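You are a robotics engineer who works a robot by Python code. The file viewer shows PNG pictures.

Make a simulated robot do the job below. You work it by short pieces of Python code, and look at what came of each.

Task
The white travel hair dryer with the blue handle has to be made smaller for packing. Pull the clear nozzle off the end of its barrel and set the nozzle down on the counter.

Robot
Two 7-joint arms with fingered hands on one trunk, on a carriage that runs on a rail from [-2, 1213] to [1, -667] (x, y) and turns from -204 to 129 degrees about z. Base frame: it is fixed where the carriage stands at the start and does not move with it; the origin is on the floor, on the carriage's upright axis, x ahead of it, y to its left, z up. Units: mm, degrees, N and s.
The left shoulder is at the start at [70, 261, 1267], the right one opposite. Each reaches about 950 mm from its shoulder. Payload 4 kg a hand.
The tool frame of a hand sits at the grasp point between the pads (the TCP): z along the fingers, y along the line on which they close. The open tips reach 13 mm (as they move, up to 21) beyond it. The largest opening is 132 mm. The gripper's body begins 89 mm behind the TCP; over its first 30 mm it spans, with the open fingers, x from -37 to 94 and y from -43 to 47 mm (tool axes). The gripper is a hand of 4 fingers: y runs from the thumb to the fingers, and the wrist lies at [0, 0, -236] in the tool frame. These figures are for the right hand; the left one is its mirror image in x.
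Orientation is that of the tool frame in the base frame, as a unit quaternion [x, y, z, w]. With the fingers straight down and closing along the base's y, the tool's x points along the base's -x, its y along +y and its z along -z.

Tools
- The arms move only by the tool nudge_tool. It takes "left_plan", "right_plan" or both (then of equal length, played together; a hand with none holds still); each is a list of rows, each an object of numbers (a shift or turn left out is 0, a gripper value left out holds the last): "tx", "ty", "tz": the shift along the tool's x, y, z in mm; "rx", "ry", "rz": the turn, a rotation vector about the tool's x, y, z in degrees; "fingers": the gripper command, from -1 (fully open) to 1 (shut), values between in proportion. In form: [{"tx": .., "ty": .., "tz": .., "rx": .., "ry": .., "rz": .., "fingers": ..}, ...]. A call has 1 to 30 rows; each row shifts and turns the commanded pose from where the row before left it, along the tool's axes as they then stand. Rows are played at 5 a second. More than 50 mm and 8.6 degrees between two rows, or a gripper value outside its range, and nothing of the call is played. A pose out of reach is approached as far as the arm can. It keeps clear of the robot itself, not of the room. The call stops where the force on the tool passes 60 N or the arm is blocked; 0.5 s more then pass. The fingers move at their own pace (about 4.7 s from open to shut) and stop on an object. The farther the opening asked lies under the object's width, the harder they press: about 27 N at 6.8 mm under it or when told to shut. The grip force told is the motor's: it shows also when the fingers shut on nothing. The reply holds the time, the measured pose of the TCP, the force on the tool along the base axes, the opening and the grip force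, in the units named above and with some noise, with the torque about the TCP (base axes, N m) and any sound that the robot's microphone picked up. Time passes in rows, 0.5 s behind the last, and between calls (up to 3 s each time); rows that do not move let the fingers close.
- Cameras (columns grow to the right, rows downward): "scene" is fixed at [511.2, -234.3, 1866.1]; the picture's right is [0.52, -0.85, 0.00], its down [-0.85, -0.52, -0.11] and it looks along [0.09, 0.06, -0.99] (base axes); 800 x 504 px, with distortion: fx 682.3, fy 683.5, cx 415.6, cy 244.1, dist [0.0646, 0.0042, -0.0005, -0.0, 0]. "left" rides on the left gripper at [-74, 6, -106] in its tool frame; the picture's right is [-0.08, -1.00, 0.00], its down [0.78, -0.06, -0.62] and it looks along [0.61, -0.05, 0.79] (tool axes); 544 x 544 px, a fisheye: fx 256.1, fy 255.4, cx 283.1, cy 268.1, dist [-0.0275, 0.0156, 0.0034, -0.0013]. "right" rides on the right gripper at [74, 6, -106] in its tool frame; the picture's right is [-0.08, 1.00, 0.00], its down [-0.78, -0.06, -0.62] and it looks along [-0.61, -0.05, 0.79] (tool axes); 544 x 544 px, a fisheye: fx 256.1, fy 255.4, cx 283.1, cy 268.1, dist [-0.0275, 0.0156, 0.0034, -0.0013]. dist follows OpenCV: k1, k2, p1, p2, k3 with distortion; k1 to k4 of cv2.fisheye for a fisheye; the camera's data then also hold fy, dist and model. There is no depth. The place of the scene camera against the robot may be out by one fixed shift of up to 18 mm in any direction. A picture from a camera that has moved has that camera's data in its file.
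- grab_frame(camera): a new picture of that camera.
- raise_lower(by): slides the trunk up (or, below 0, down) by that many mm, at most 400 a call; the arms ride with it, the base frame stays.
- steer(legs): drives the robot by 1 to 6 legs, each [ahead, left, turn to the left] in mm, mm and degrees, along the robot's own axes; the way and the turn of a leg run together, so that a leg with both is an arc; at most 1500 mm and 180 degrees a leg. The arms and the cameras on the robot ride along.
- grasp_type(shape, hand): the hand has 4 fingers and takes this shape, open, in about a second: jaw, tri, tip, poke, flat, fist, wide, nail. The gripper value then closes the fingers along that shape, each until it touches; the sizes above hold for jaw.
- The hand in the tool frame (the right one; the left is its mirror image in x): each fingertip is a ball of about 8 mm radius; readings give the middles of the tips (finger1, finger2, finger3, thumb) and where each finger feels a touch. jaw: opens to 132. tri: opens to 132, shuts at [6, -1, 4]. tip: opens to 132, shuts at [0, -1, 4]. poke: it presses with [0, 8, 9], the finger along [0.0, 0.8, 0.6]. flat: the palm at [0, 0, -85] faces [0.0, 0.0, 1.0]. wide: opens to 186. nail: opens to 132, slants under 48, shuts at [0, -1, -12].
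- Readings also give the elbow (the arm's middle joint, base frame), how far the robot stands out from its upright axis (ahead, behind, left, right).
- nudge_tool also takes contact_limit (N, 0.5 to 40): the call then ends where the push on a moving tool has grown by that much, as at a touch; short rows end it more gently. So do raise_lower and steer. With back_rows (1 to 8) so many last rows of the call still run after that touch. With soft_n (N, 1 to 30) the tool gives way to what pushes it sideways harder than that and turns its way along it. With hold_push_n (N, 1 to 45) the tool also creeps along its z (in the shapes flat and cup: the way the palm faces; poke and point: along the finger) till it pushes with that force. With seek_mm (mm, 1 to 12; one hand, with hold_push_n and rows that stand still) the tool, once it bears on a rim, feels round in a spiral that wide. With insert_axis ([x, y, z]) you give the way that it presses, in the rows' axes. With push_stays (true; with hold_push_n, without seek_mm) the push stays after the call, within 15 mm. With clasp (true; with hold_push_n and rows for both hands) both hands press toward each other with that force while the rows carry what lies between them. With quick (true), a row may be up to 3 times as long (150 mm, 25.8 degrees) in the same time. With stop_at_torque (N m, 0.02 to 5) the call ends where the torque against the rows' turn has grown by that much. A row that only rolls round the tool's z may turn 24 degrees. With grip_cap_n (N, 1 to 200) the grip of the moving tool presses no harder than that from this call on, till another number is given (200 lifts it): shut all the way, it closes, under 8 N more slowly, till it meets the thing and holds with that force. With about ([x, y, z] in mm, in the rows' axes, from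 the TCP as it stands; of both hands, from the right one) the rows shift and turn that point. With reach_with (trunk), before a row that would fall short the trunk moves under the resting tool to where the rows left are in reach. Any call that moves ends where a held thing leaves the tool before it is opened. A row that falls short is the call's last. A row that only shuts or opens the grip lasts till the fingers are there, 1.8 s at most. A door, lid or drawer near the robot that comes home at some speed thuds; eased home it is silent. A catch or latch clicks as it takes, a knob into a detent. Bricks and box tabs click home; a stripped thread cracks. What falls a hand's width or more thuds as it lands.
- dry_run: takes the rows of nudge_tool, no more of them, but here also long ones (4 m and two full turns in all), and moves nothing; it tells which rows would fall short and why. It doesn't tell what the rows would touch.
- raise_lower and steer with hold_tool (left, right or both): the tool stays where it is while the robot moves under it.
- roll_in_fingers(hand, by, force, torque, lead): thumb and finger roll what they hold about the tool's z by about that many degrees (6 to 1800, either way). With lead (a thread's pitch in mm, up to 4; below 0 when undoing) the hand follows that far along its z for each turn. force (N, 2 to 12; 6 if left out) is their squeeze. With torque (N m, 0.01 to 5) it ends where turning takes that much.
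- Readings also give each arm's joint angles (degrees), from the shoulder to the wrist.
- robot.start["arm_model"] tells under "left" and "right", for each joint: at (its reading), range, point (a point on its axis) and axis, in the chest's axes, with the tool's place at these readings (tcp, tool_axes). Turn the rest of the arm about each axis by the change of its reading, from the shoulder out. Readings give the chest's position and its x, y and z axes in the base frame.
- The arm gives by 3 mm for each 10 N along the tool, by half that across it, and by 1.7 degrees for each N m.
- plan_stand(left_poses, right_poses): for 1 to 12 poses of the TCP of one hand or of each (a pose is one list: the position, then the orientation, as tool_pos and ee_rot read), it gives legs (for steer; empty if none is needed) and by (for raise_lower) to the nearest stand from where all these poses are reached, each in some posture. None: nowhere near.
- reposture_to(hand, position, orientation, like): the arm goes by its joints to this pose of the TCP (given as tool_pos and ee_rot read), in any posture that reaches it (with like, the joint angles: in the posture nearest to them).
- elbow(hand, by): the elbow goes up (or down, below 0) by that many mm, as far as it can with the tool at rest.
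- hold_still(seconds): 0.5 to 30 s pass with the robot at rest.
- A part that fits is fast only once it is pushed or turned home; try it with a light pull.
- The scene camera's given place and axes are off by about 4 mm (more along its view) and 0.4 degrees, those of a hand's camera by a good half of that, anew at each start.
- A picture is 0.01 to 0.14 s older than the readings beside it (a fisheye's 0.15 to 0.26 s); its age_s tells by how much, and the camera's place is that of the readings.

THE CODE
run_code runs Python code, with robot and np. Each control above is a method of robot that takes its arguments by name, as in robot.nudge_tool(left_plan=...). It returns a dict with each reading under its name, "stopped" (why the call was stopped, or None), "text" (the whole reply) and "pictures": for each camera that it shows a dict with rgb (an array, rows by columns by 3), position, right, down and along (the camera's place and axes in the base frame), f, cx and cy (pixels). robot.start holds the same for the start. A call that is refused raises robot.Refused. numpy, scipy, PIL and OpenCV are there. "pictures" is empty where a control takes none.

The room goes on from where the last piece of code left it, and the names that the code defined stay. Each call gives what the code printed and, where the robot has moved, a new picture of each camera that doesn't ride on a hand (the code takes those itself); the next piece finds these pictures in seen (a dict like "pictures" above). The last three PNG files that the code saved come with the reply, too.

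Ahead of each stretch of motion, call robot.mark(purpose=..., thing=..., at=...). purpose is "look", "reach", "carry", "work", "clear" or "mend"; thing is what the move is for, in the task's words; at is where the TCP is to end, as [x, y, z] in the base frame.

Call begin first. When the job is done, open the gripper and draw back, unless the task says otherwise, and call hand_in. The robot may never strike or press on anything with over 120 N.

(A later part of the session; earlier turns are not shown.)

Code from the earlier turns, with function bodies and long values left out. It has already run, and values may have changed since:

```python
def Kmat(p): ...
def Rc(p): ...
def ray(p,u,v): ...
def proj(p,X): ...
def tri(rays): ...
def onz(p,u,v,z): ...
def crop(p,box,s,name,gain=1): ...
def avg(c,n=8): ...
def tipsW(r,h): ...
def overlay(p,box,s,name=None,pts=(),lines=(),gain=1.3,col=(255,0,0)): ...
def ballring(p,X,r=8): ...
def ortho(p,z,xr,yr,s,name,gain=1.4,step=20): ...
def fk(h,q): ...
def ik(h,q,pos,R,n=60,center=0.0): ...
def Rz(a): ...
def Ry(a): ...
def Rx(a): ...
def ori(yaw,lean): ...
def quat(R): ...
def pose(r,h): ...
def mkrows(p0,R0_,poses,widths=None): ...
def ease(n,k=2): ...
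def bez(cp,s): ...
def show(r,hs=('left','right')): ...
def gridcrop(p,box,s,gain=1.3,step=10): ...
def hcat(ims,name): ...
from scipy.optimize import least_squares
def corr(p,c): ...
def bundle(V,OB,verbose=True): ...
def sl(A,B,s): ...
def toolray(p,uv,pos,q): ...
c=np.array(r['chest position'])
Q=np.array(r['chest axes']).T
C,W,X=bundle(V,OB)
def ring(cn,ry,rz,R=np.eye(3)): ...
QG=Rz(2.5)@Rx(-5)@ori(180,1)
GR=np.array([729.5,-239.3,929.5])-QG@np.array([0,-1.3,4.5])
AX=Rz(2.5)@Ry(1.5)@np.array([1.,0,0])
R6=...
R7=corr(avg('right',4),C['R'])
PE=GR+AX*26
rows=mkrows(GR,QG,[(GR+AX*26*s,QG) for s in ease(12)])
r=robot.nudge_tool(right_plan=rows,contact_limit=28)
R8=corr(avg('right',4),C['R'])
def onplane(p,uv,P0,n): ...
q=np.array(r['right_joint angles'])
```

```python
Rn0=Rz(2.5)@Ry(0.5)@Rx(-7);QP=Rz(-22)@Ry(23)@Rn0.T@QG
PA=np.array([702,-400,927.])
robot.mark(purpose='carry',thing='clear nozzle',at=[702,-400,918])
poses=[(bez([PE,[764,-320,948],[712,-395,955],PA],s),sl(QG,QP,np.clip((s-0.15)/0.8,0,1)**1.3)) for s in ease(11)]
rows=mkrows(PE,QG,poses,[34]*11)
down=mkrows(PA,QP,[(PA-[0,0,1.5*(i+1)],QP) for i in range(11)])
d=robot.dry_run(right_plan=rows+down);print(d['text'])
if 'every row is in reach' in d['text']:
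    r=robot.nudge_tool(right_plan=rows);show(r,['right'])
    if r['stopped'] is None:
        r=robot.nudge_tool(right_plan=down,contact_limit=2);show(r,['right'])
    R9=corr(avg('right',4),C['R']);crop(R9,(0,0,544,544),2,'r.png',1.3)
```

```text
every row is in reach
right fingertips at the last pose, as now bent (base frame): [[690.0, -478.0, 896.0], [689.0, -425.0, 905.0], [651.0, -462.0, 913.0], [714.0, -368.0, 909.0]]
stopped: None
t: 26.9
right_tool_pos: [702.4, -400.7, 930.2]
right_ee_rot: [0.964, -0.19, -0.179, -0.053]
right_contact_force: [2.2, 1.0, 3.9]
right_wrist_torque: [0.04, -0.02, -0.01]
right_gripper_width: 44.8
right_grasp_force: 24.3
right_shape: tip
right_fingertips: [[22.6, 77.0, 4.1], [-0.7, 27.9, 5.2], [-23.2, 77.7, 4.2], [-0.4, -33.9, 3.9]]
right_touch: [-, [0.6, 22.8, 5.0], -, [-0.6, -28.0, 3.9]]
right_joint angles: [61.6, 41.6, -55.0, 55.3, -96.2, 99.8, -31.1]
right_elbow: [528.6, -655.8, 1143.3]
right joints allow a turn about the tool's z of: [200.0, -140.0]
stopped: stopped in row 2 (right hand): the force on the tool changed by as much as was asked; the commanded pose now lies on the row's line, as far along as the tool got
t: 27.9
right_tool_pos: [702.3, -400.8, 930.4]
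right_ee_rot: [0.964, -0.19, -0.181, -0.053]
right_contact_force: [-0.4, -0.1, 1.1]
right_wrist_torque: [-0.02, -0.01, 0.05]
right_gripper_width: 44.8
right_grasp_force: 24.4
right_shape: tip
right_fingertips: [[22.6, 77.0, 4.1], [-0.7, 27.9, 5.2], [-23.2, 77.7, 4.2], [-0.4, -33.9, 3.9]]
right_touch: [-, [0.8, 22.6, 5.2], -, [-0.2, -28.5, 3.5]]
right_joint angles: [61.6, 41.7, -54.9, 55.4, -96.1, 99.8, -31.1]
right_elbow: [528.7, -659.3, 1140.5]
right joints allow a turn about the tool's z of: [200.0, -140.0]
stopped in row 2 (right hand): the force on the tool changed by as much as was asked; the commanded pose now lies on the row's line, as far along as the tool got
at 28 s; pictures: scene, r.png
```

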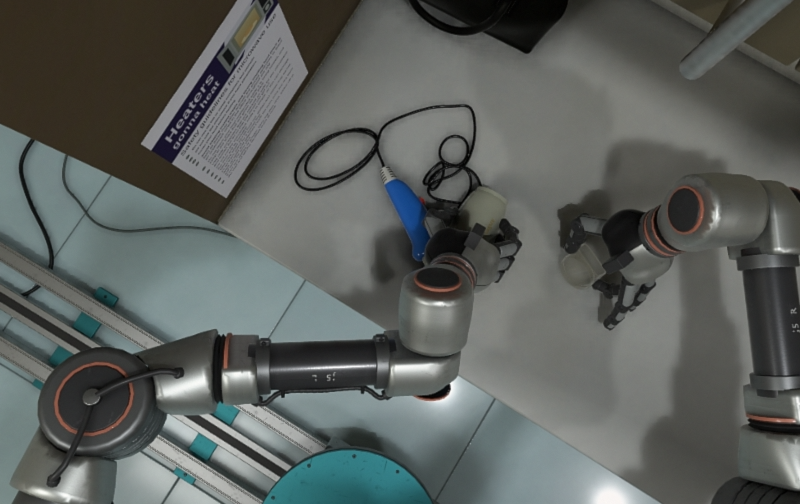

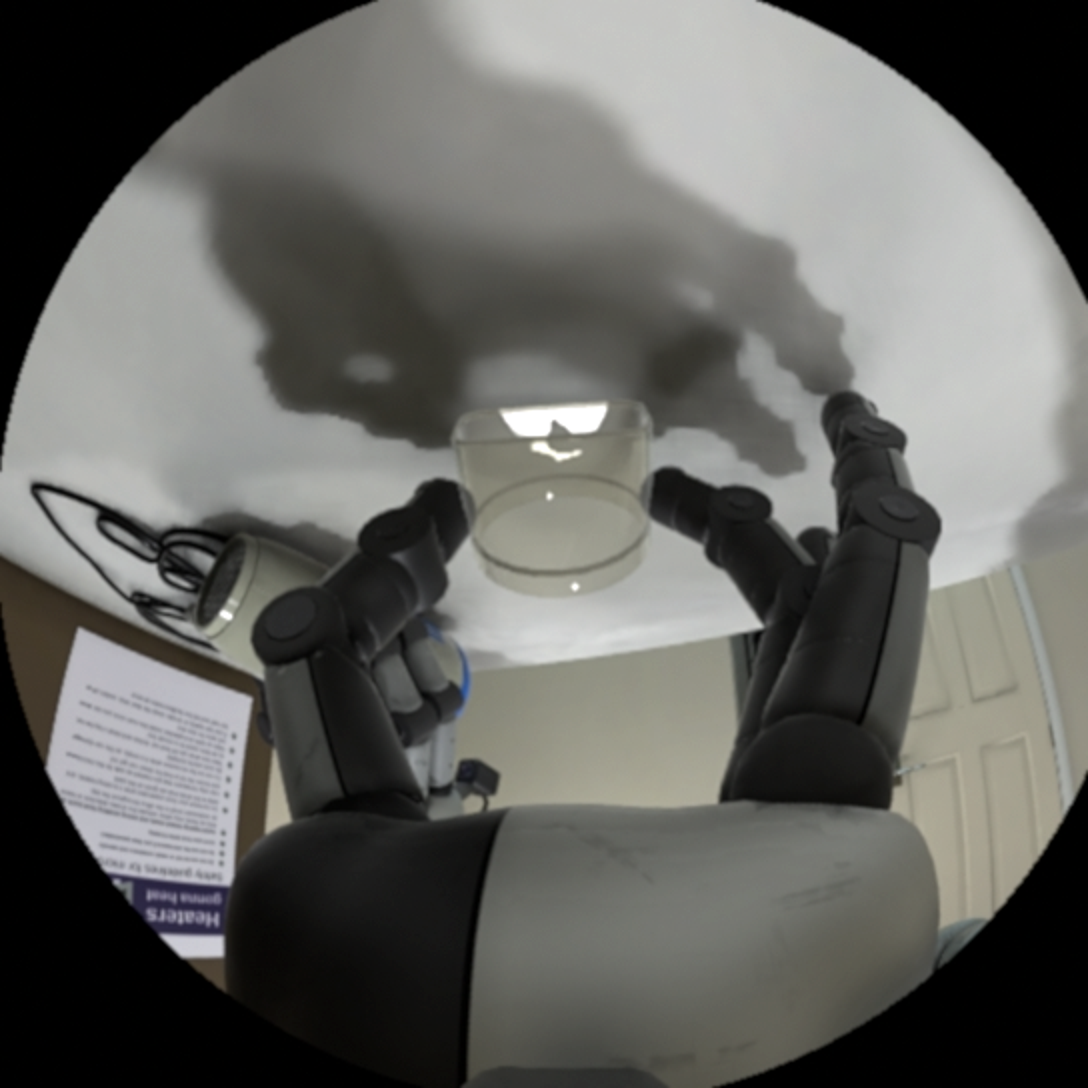

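```python
L9=corr(avg('left',8),C['L']);S9=dict(W['S0']);S9['rgb']=avg('scene',8)['rgb'];R9=corr(avg('right',8),C['R'])
print(tipsW(r,'right').round(1))
gridcrop(L9,(0,150,160,340),6,gain=1.2).save('l.png')
gridcrop(S9,(535,180,675,340),7,gain=1.9).save('z.png')
gridcrop(R9,(110,140,470,320),4,gain=1.2,step=20).save('r.png')
```

```text
[[ 690.8 -479.   915.7]
 [ 689.2 -425.4  924.9]
 [ 651.  -463.7  932.5]
 [ 713.7 -368.7  928.1]]
at 28 s; pictures: l.png, z.png, r.png
```

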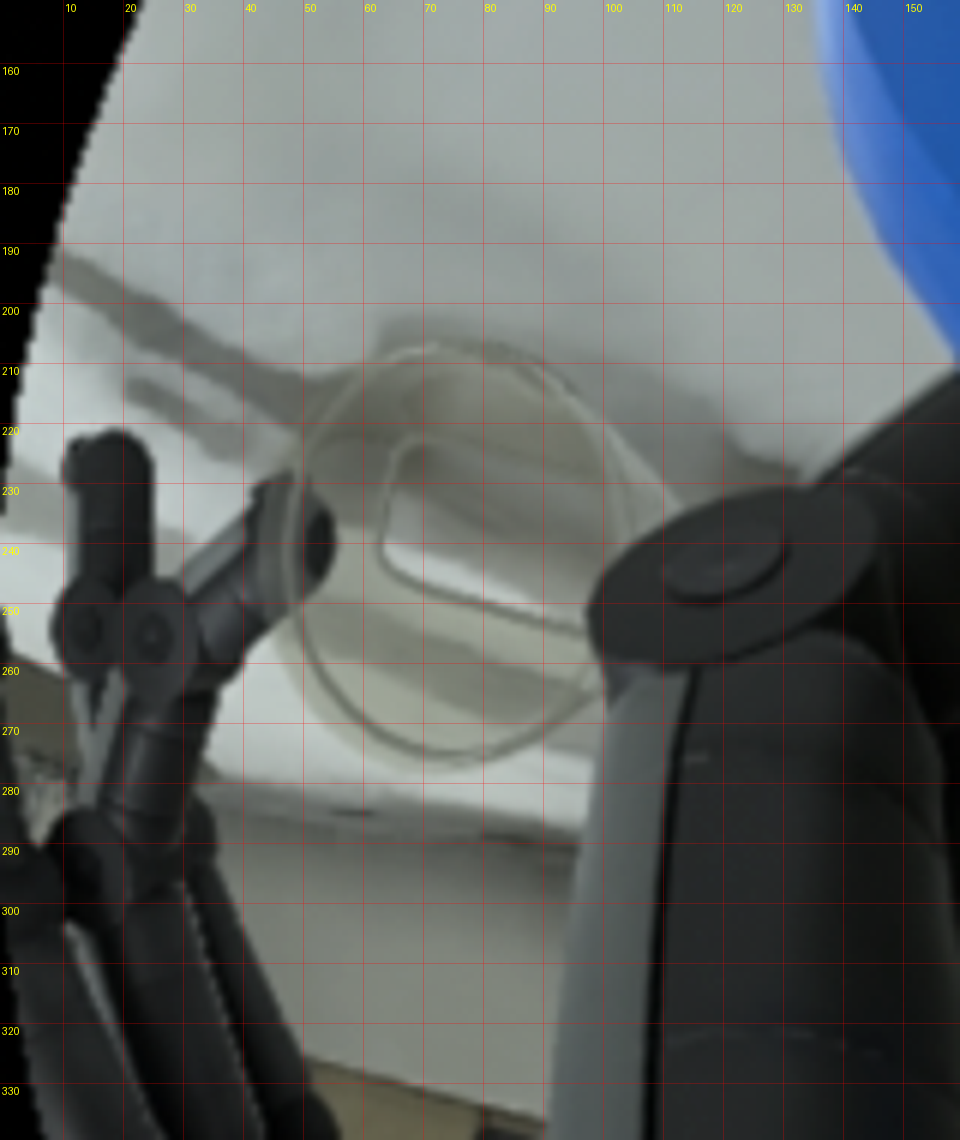

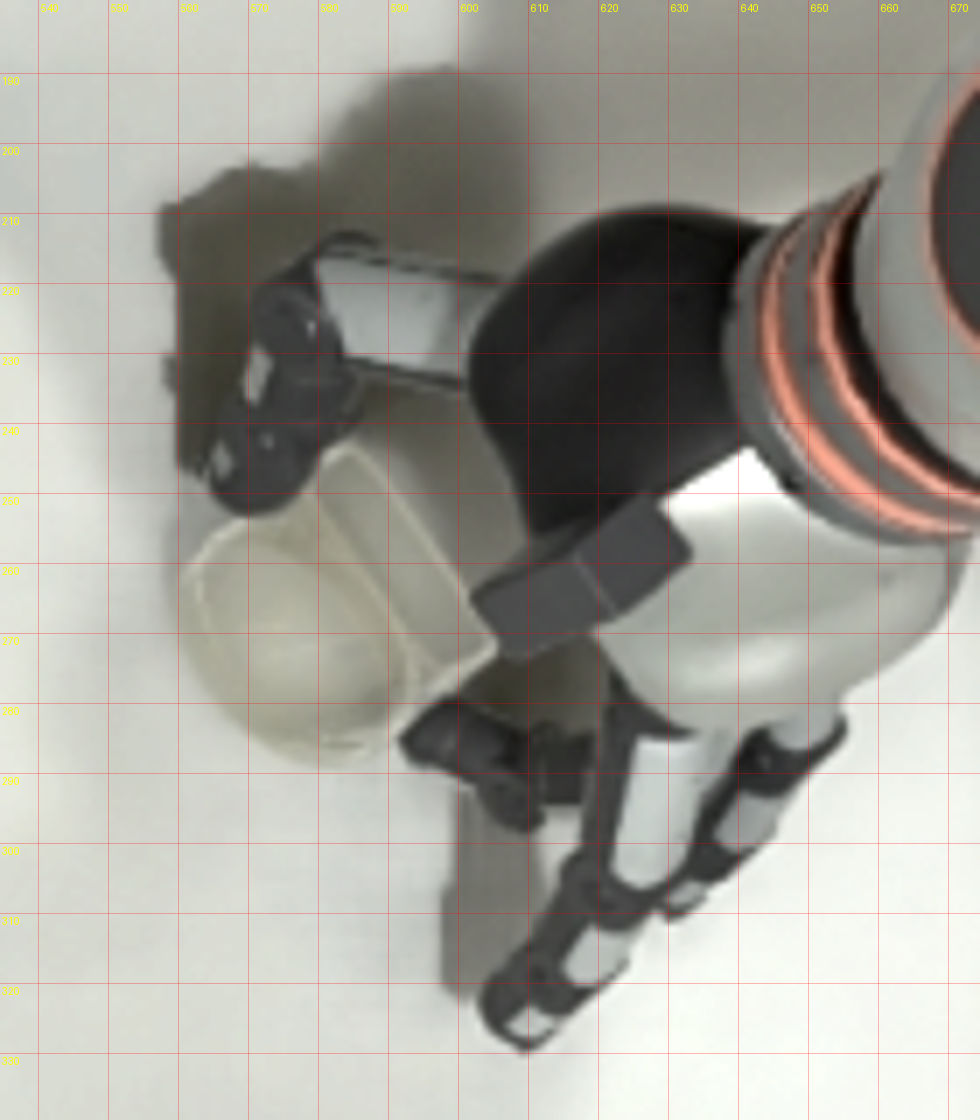

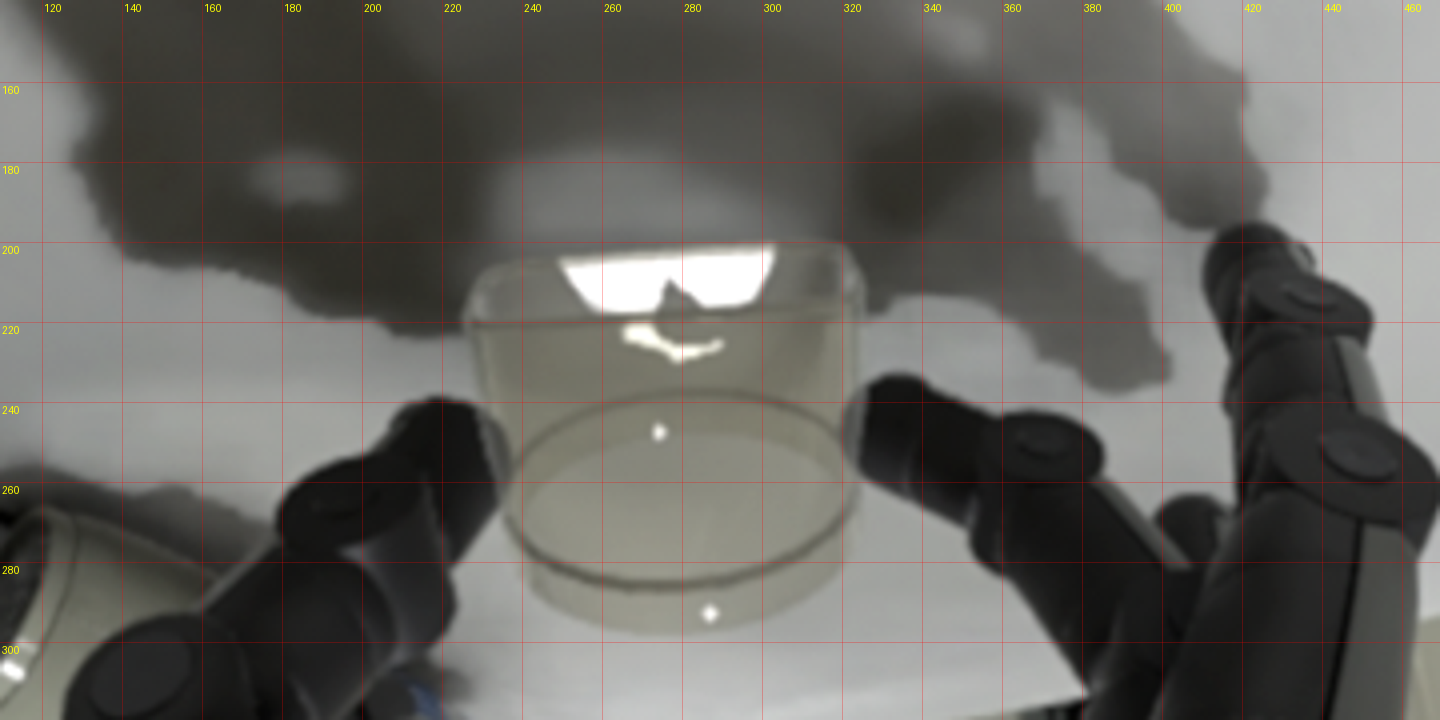

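```python
print('f3 shadow',tri([ray(S9,601,320),ray(R9,392,233)]))
print('f1 shadow',tri([ray(L9,24,215),ray(R9,416,191)]))
print('thumb knuckle shadow',tri([ray(S9,557.5,209.5),ray(R9,127,180)]))
print('thumb knuckle shadow b',tri([ray(S9,557.5,209.5),ray(R9,140,203)]))
print('outlet low -y corner',tri([ray(L9,68,223),ray(R9,318,201)]))
print('outlet top -y corner',tri([ray(L9,64,244),ray(R9,322,215),ray(S9,604.5,272)]))
print('outlet top +y corner',tri([ray(R9,227,220),ray(S9,584,244)]))
# rear rim circle
obs=[(L9,[(74,207),(86,209),(62,212),(53,223),(46,240),(47,260),(56,272),(72,278.5),(90,274),(96,217),(102,229)]),
     (S9,[(560,263),(562,274),(570,285),(582,289.5),(590,285),(593,275),(566,255)]),
     (R9,[(276,298),(250,291),(305,291),(318,280)])]
def fr(x):
    Rr=Rz(x[4])@Ry(x[5]);pts=np.array([x[:3]+Rr@np.array([0,x[3]*np.cos(t),x[3]*np.sin(t)]) for t in np.linspace(0,2*np.pi,3000)])
    return np.concatenate([[np.linalg.norm(uv-np.array(o),axis=1).min() for o in os_] for p,os_ in obs for uv in [proj(p,pts)]])
s=least_squares(fr,[690,-393,932,24,-22,25],loss='soft_l1',diff_step=1e-3);print(s.x.round(1),s.fun.round(1))
x=s.x;Rr=Rz(x[4])@Ry(x[5])
print('rear low',x[:3]+Rr@[0,0,-x[3]],'collar front low',x[:3]+Rr@[7,0,-x[3]],'outlet low',x[:3]+Rr@[37.5,0,-10.5])
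```

```text
f3 shadow (array([ 653.8, -459.7,  899.5]), [0.5, 0.5])
f1 shadow (array([ 688.2, -478.8,  898.4]), [0.4, 0.4])
thumb knuckle shadow (array([ 764. , -328.2,  889.4]), [5.0, 5.0])
thumb knuckle shadow b (array([ 755.3, -329.4,  901.4]), [1.2, 1.2])
outlet low -y corner (array([ 702.5, -422.8,  900.2]), [0.2, 0.2])
outlet top -y corner (array([ 710.1, -426.6,  917.4]), [1.0, 0.9, 1.0])
outlet top +y corner (array([ 729.2, -383.2,  919.6]), [0.3, 0.3])
[ 686.4 -391.2  925.    26.   -20.9   20.7] [0.3 0.4 0.5 1.8 0.8 0.7 0.3 1.4 0.2 0.1 0.3 0.4 0.3 1.4 0.6 0.9 4.5 2.2
 1.1 0.3 0.7 0.5]
rear low [ 677.81214027 -387.87209511  900.6900406 ] collar front low [ 683.92664298 -390.21232447  898.21290856] outlet low [ 715.67626209 -402.36398985  901.8747304 ]
at 28 s; pictures: none, as the robot has not moved
```

```python
pR,QRn=pose(r,'right');pL,QLn=pose(r,'left')
ER=pR+[-20,-50,150];EL=pL+[-110,0,150]
robot.mark(purpose='clear',thing='clear nozzle and hair dryer',at=ER.tolist())
n=9
rr=mkrows(pR,QRn,[(bez([pR,pR+[10,-4,90],ER],s),sl(QRn,Rz(-22)@ori(180,0),s)) for s in ease(n)])
lr=mkrows(pL,QLn,[(bez([pL,pL+[-5,0,110],EL],s),QLn) for s in ease(n)])
d=robot.dry_run(left_plan=lr,right_plan=rr);print(d['text'])
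if 'every row is in reach' in d['text']:
    r=robot.nudge_tool(left_plan=[{'fingers':1-2*88/132}],right_plan=[{'fingers':1-2*78/132}]);show(r)
    if r['left_gripper_width']>78 and r['right_gripper_width']>66:
        r=robot.nudge_tool(left_plan=lr,right_plan=rr);show(r)
crop(avg('scene',6),(280,80,680,340),3,'z.png',1.4)
crop(avg('right',4),(0,0,544,544),2,'r.png',1.2);crop(avg('left',4),(0,0,544,544),2,'l.png',1.2)
```

```text
every row is in reach
left fingertips at the last pose, as now bent (base frame): [[542.0, -273.0, 1068.0], [562.0, -276.0, 1080.0], [581.0, -271.0, 1093.0], [559.0, -206.0, 1082.0]]
right fingertips at the last pose, as now bent (base frame): [[674.0, -530.0, 1076.0], [671.0, -476.0, 1074.0], [631.0, -512.0, 1076.0], [695.0, -418.0, 1076.0]]
stopped: None
t: 29.8
left_tool_pos: [668.0, -244.3, 935.0]
left_ee_rot: [0.958, 0.013, 0.285, -0.005]
left_contact_force: [-0.4, 1.2, -0.4]
left_mean force: [0.01, -0.15, -0.09]
left_wrist_torque: [0.0, -0.02, 0.0]
left_gripper_width: 86.0
left_grasp_force: 0.0
left_shape: jaw
left_fingertips: [[-22.8, 52.2, 4.7], [-0.4, 51.9, 5.2], [23.4, 52.0, 4.6], [-0.1, -53.6, 4.0]]
left_joint angles: [73.7, -6.5, -97.4, 75.7, 44.8, -65.5, -22.7]
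left_elbow: [285.3, -19.6, 1161.4]
right_tool_pos: [702.7, -399.9, 929.0]
right_ee_rot: [0.964, -0.19, -0.18, -0.054]
right_contact_force: [0.5, -0.8, 0.1]
right_mean force: [0.01, -0.25, 0.58]
right_wrist_torque: [-0.02, 0.01, 0.01]
right_gripper_width: 78.0
right_grasp_force: 0.1
right_shape: tip
right_fingertips: [[22.5, 94.4, -4.9], [0.0, 47.7, 4.7], [-22.0, 94.9, -5.0], [1.0, -49.0, 2.7]]
right_joint angles: [61.5, 41.8, -55.0, 55.6, -96.1, 99.7, -31.0]
right_elbow: [528.7, -659.3, 1140.5]
left joints allow a turn about the tool's z of: [180.0, -150.0]
right joints allow a turn about the tool's z of: [200.0, -140.0]
stopped: None
t: 32.0
left_tool_pos: [557.7, -243.2, 1083.7]
left_ee_rot: [0.958, 0.013, 0.286, -0.004]
left_contact_force: [-0.6, 0.9, -0.5]
left_wrist_torque: [0.01, -0.01, 0.06]
left_gripper_width: 86.1
left_grasp_force: 0.0
left_shape: jaw
left_fingertips: [[-22.8, 52.2, 4.7], [-0.4, 51.9, 5.2], [23.4, 52.0, 4.6], [-0.1, -53.6, 4.0]]
left_joint angles: [83.9, 4.3, -87.6, 109.5, 52.4, -87.1, -11.6]
left_elbow: [270.9, 54.7, 1226.6]
right_tool_pos: [680.3, -450.4, 1079.6]
right_ee_rot: [0.981, -0.193, 0.002, -0.003]
right_contact_force: [-0.3, 0.7, -0.1]
right_wrist_torque: [0.02, 0.03, 0.0]
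right_gripper_width: 78.4
right_grasp_force: 0.0
right_shape: tip
right_fingertips: [[22.9, 102.3, -12.4], [0.0, 47.7, 4.7], [-22.3, 101.5, -12.2], [1.0, -49.0, 2.7]]
right_joint angles: [77.8, 55.7, -63.3, 85.4, -98.6, 105.6, -13.1]
right_elbow: [524.3, -726.7, 1230.8]
left joints allow a turn about the tool's z of: [190.0, -190.0]
right joints allow a turn about the tool's z of: [180.0, -160.0]
at 32 s; pictures: scene, z.png, r.png, l.png
```

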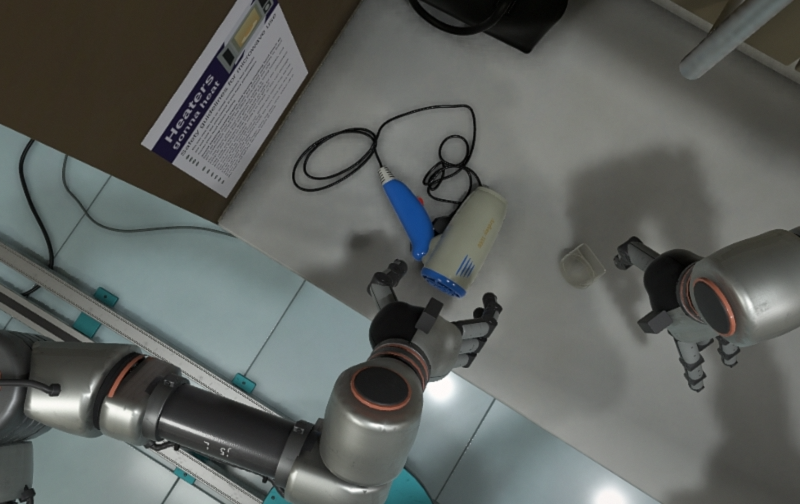

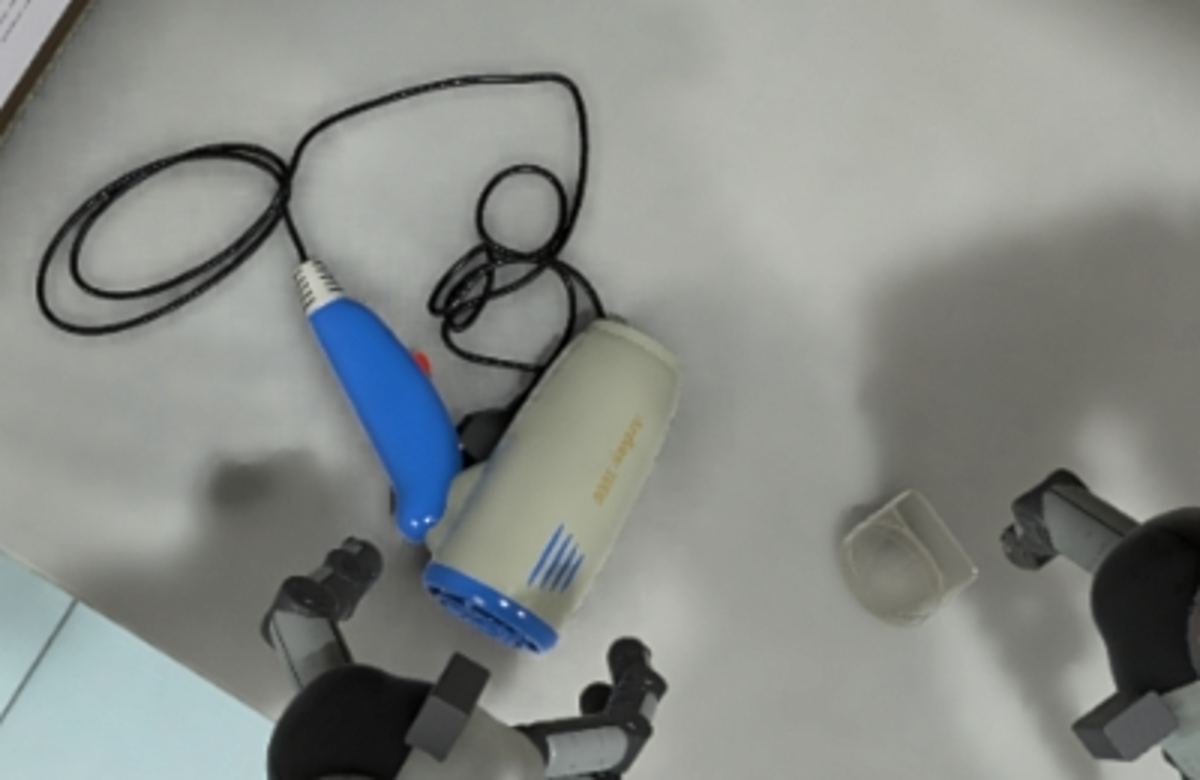

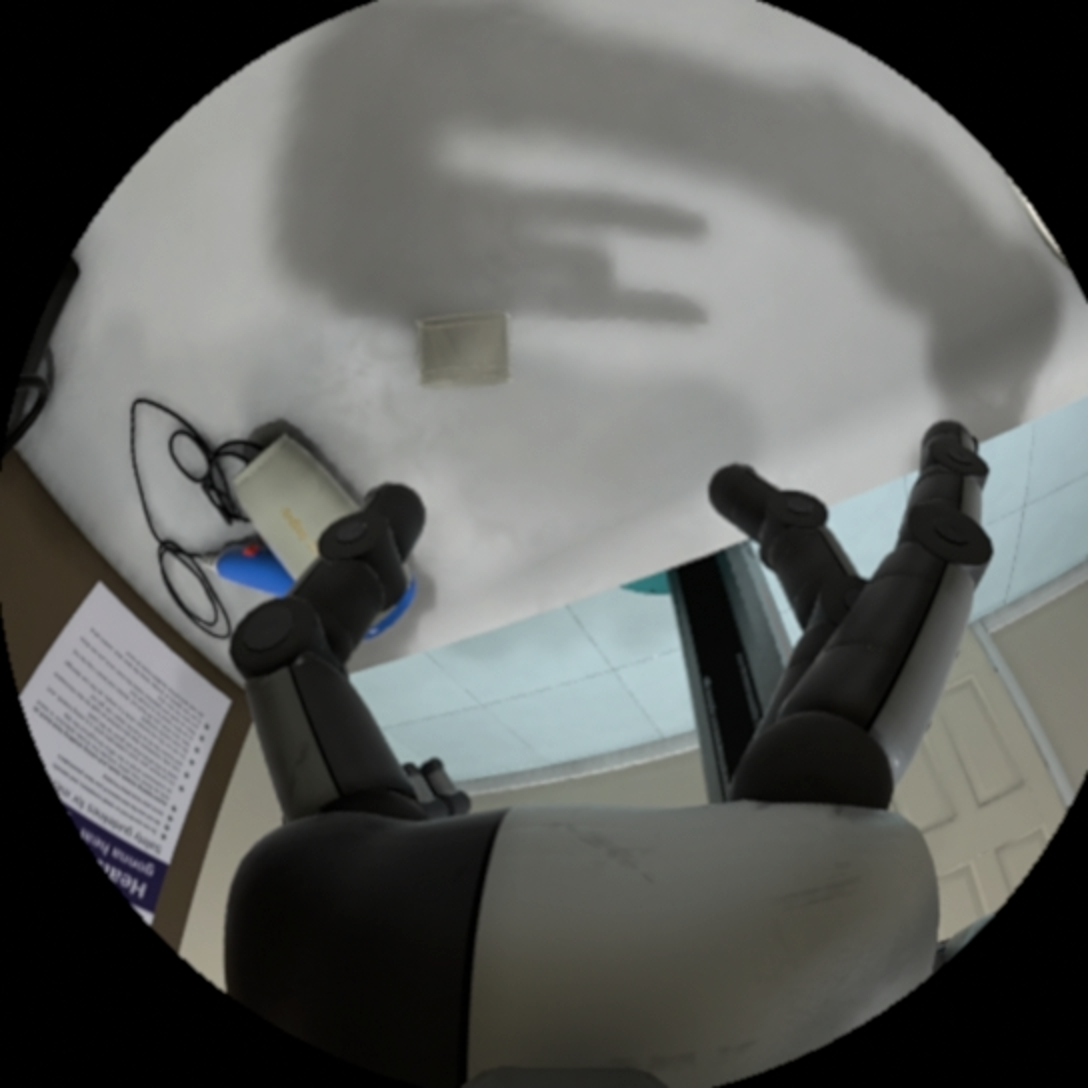

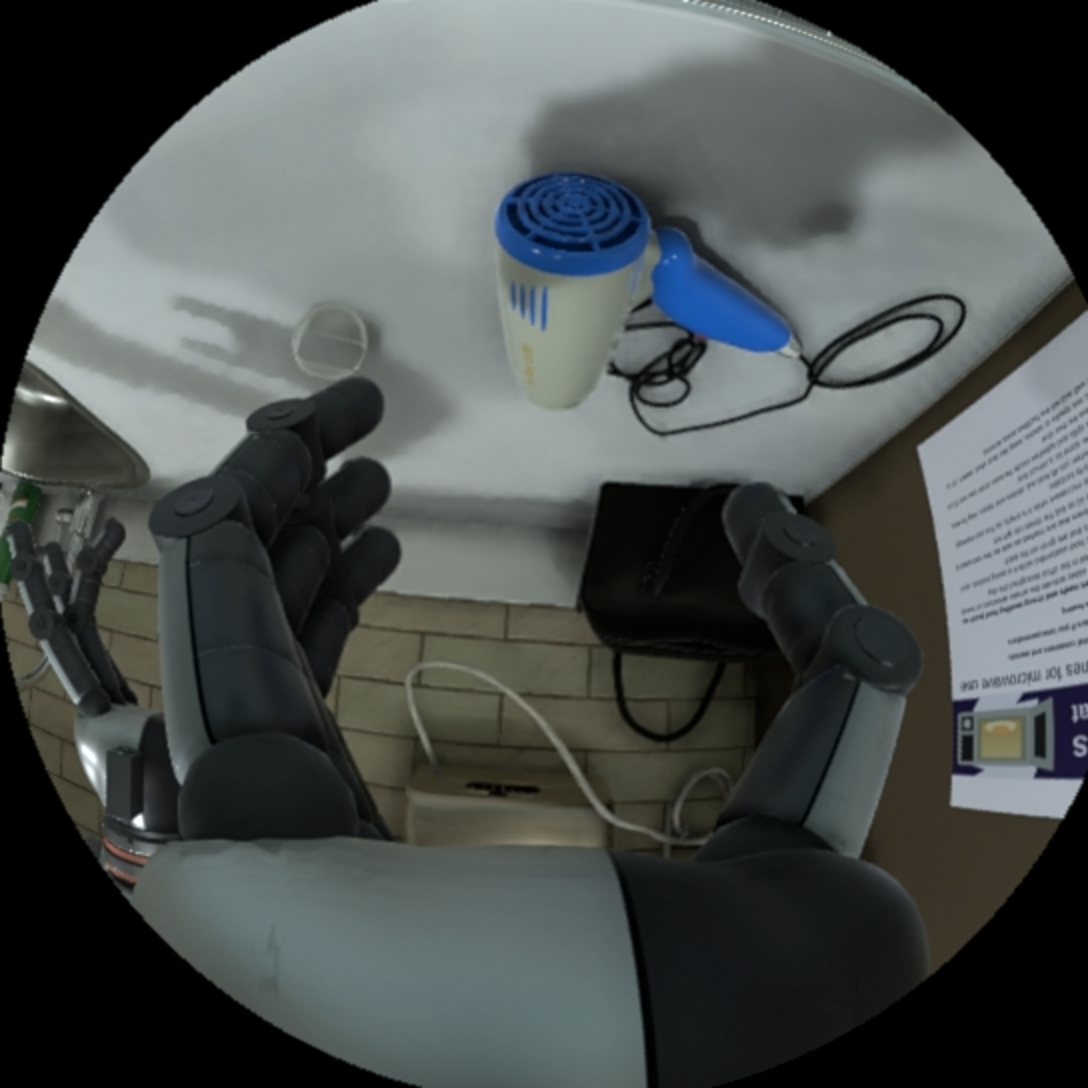

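Request:
hand_in()

```text
Handed in.
```

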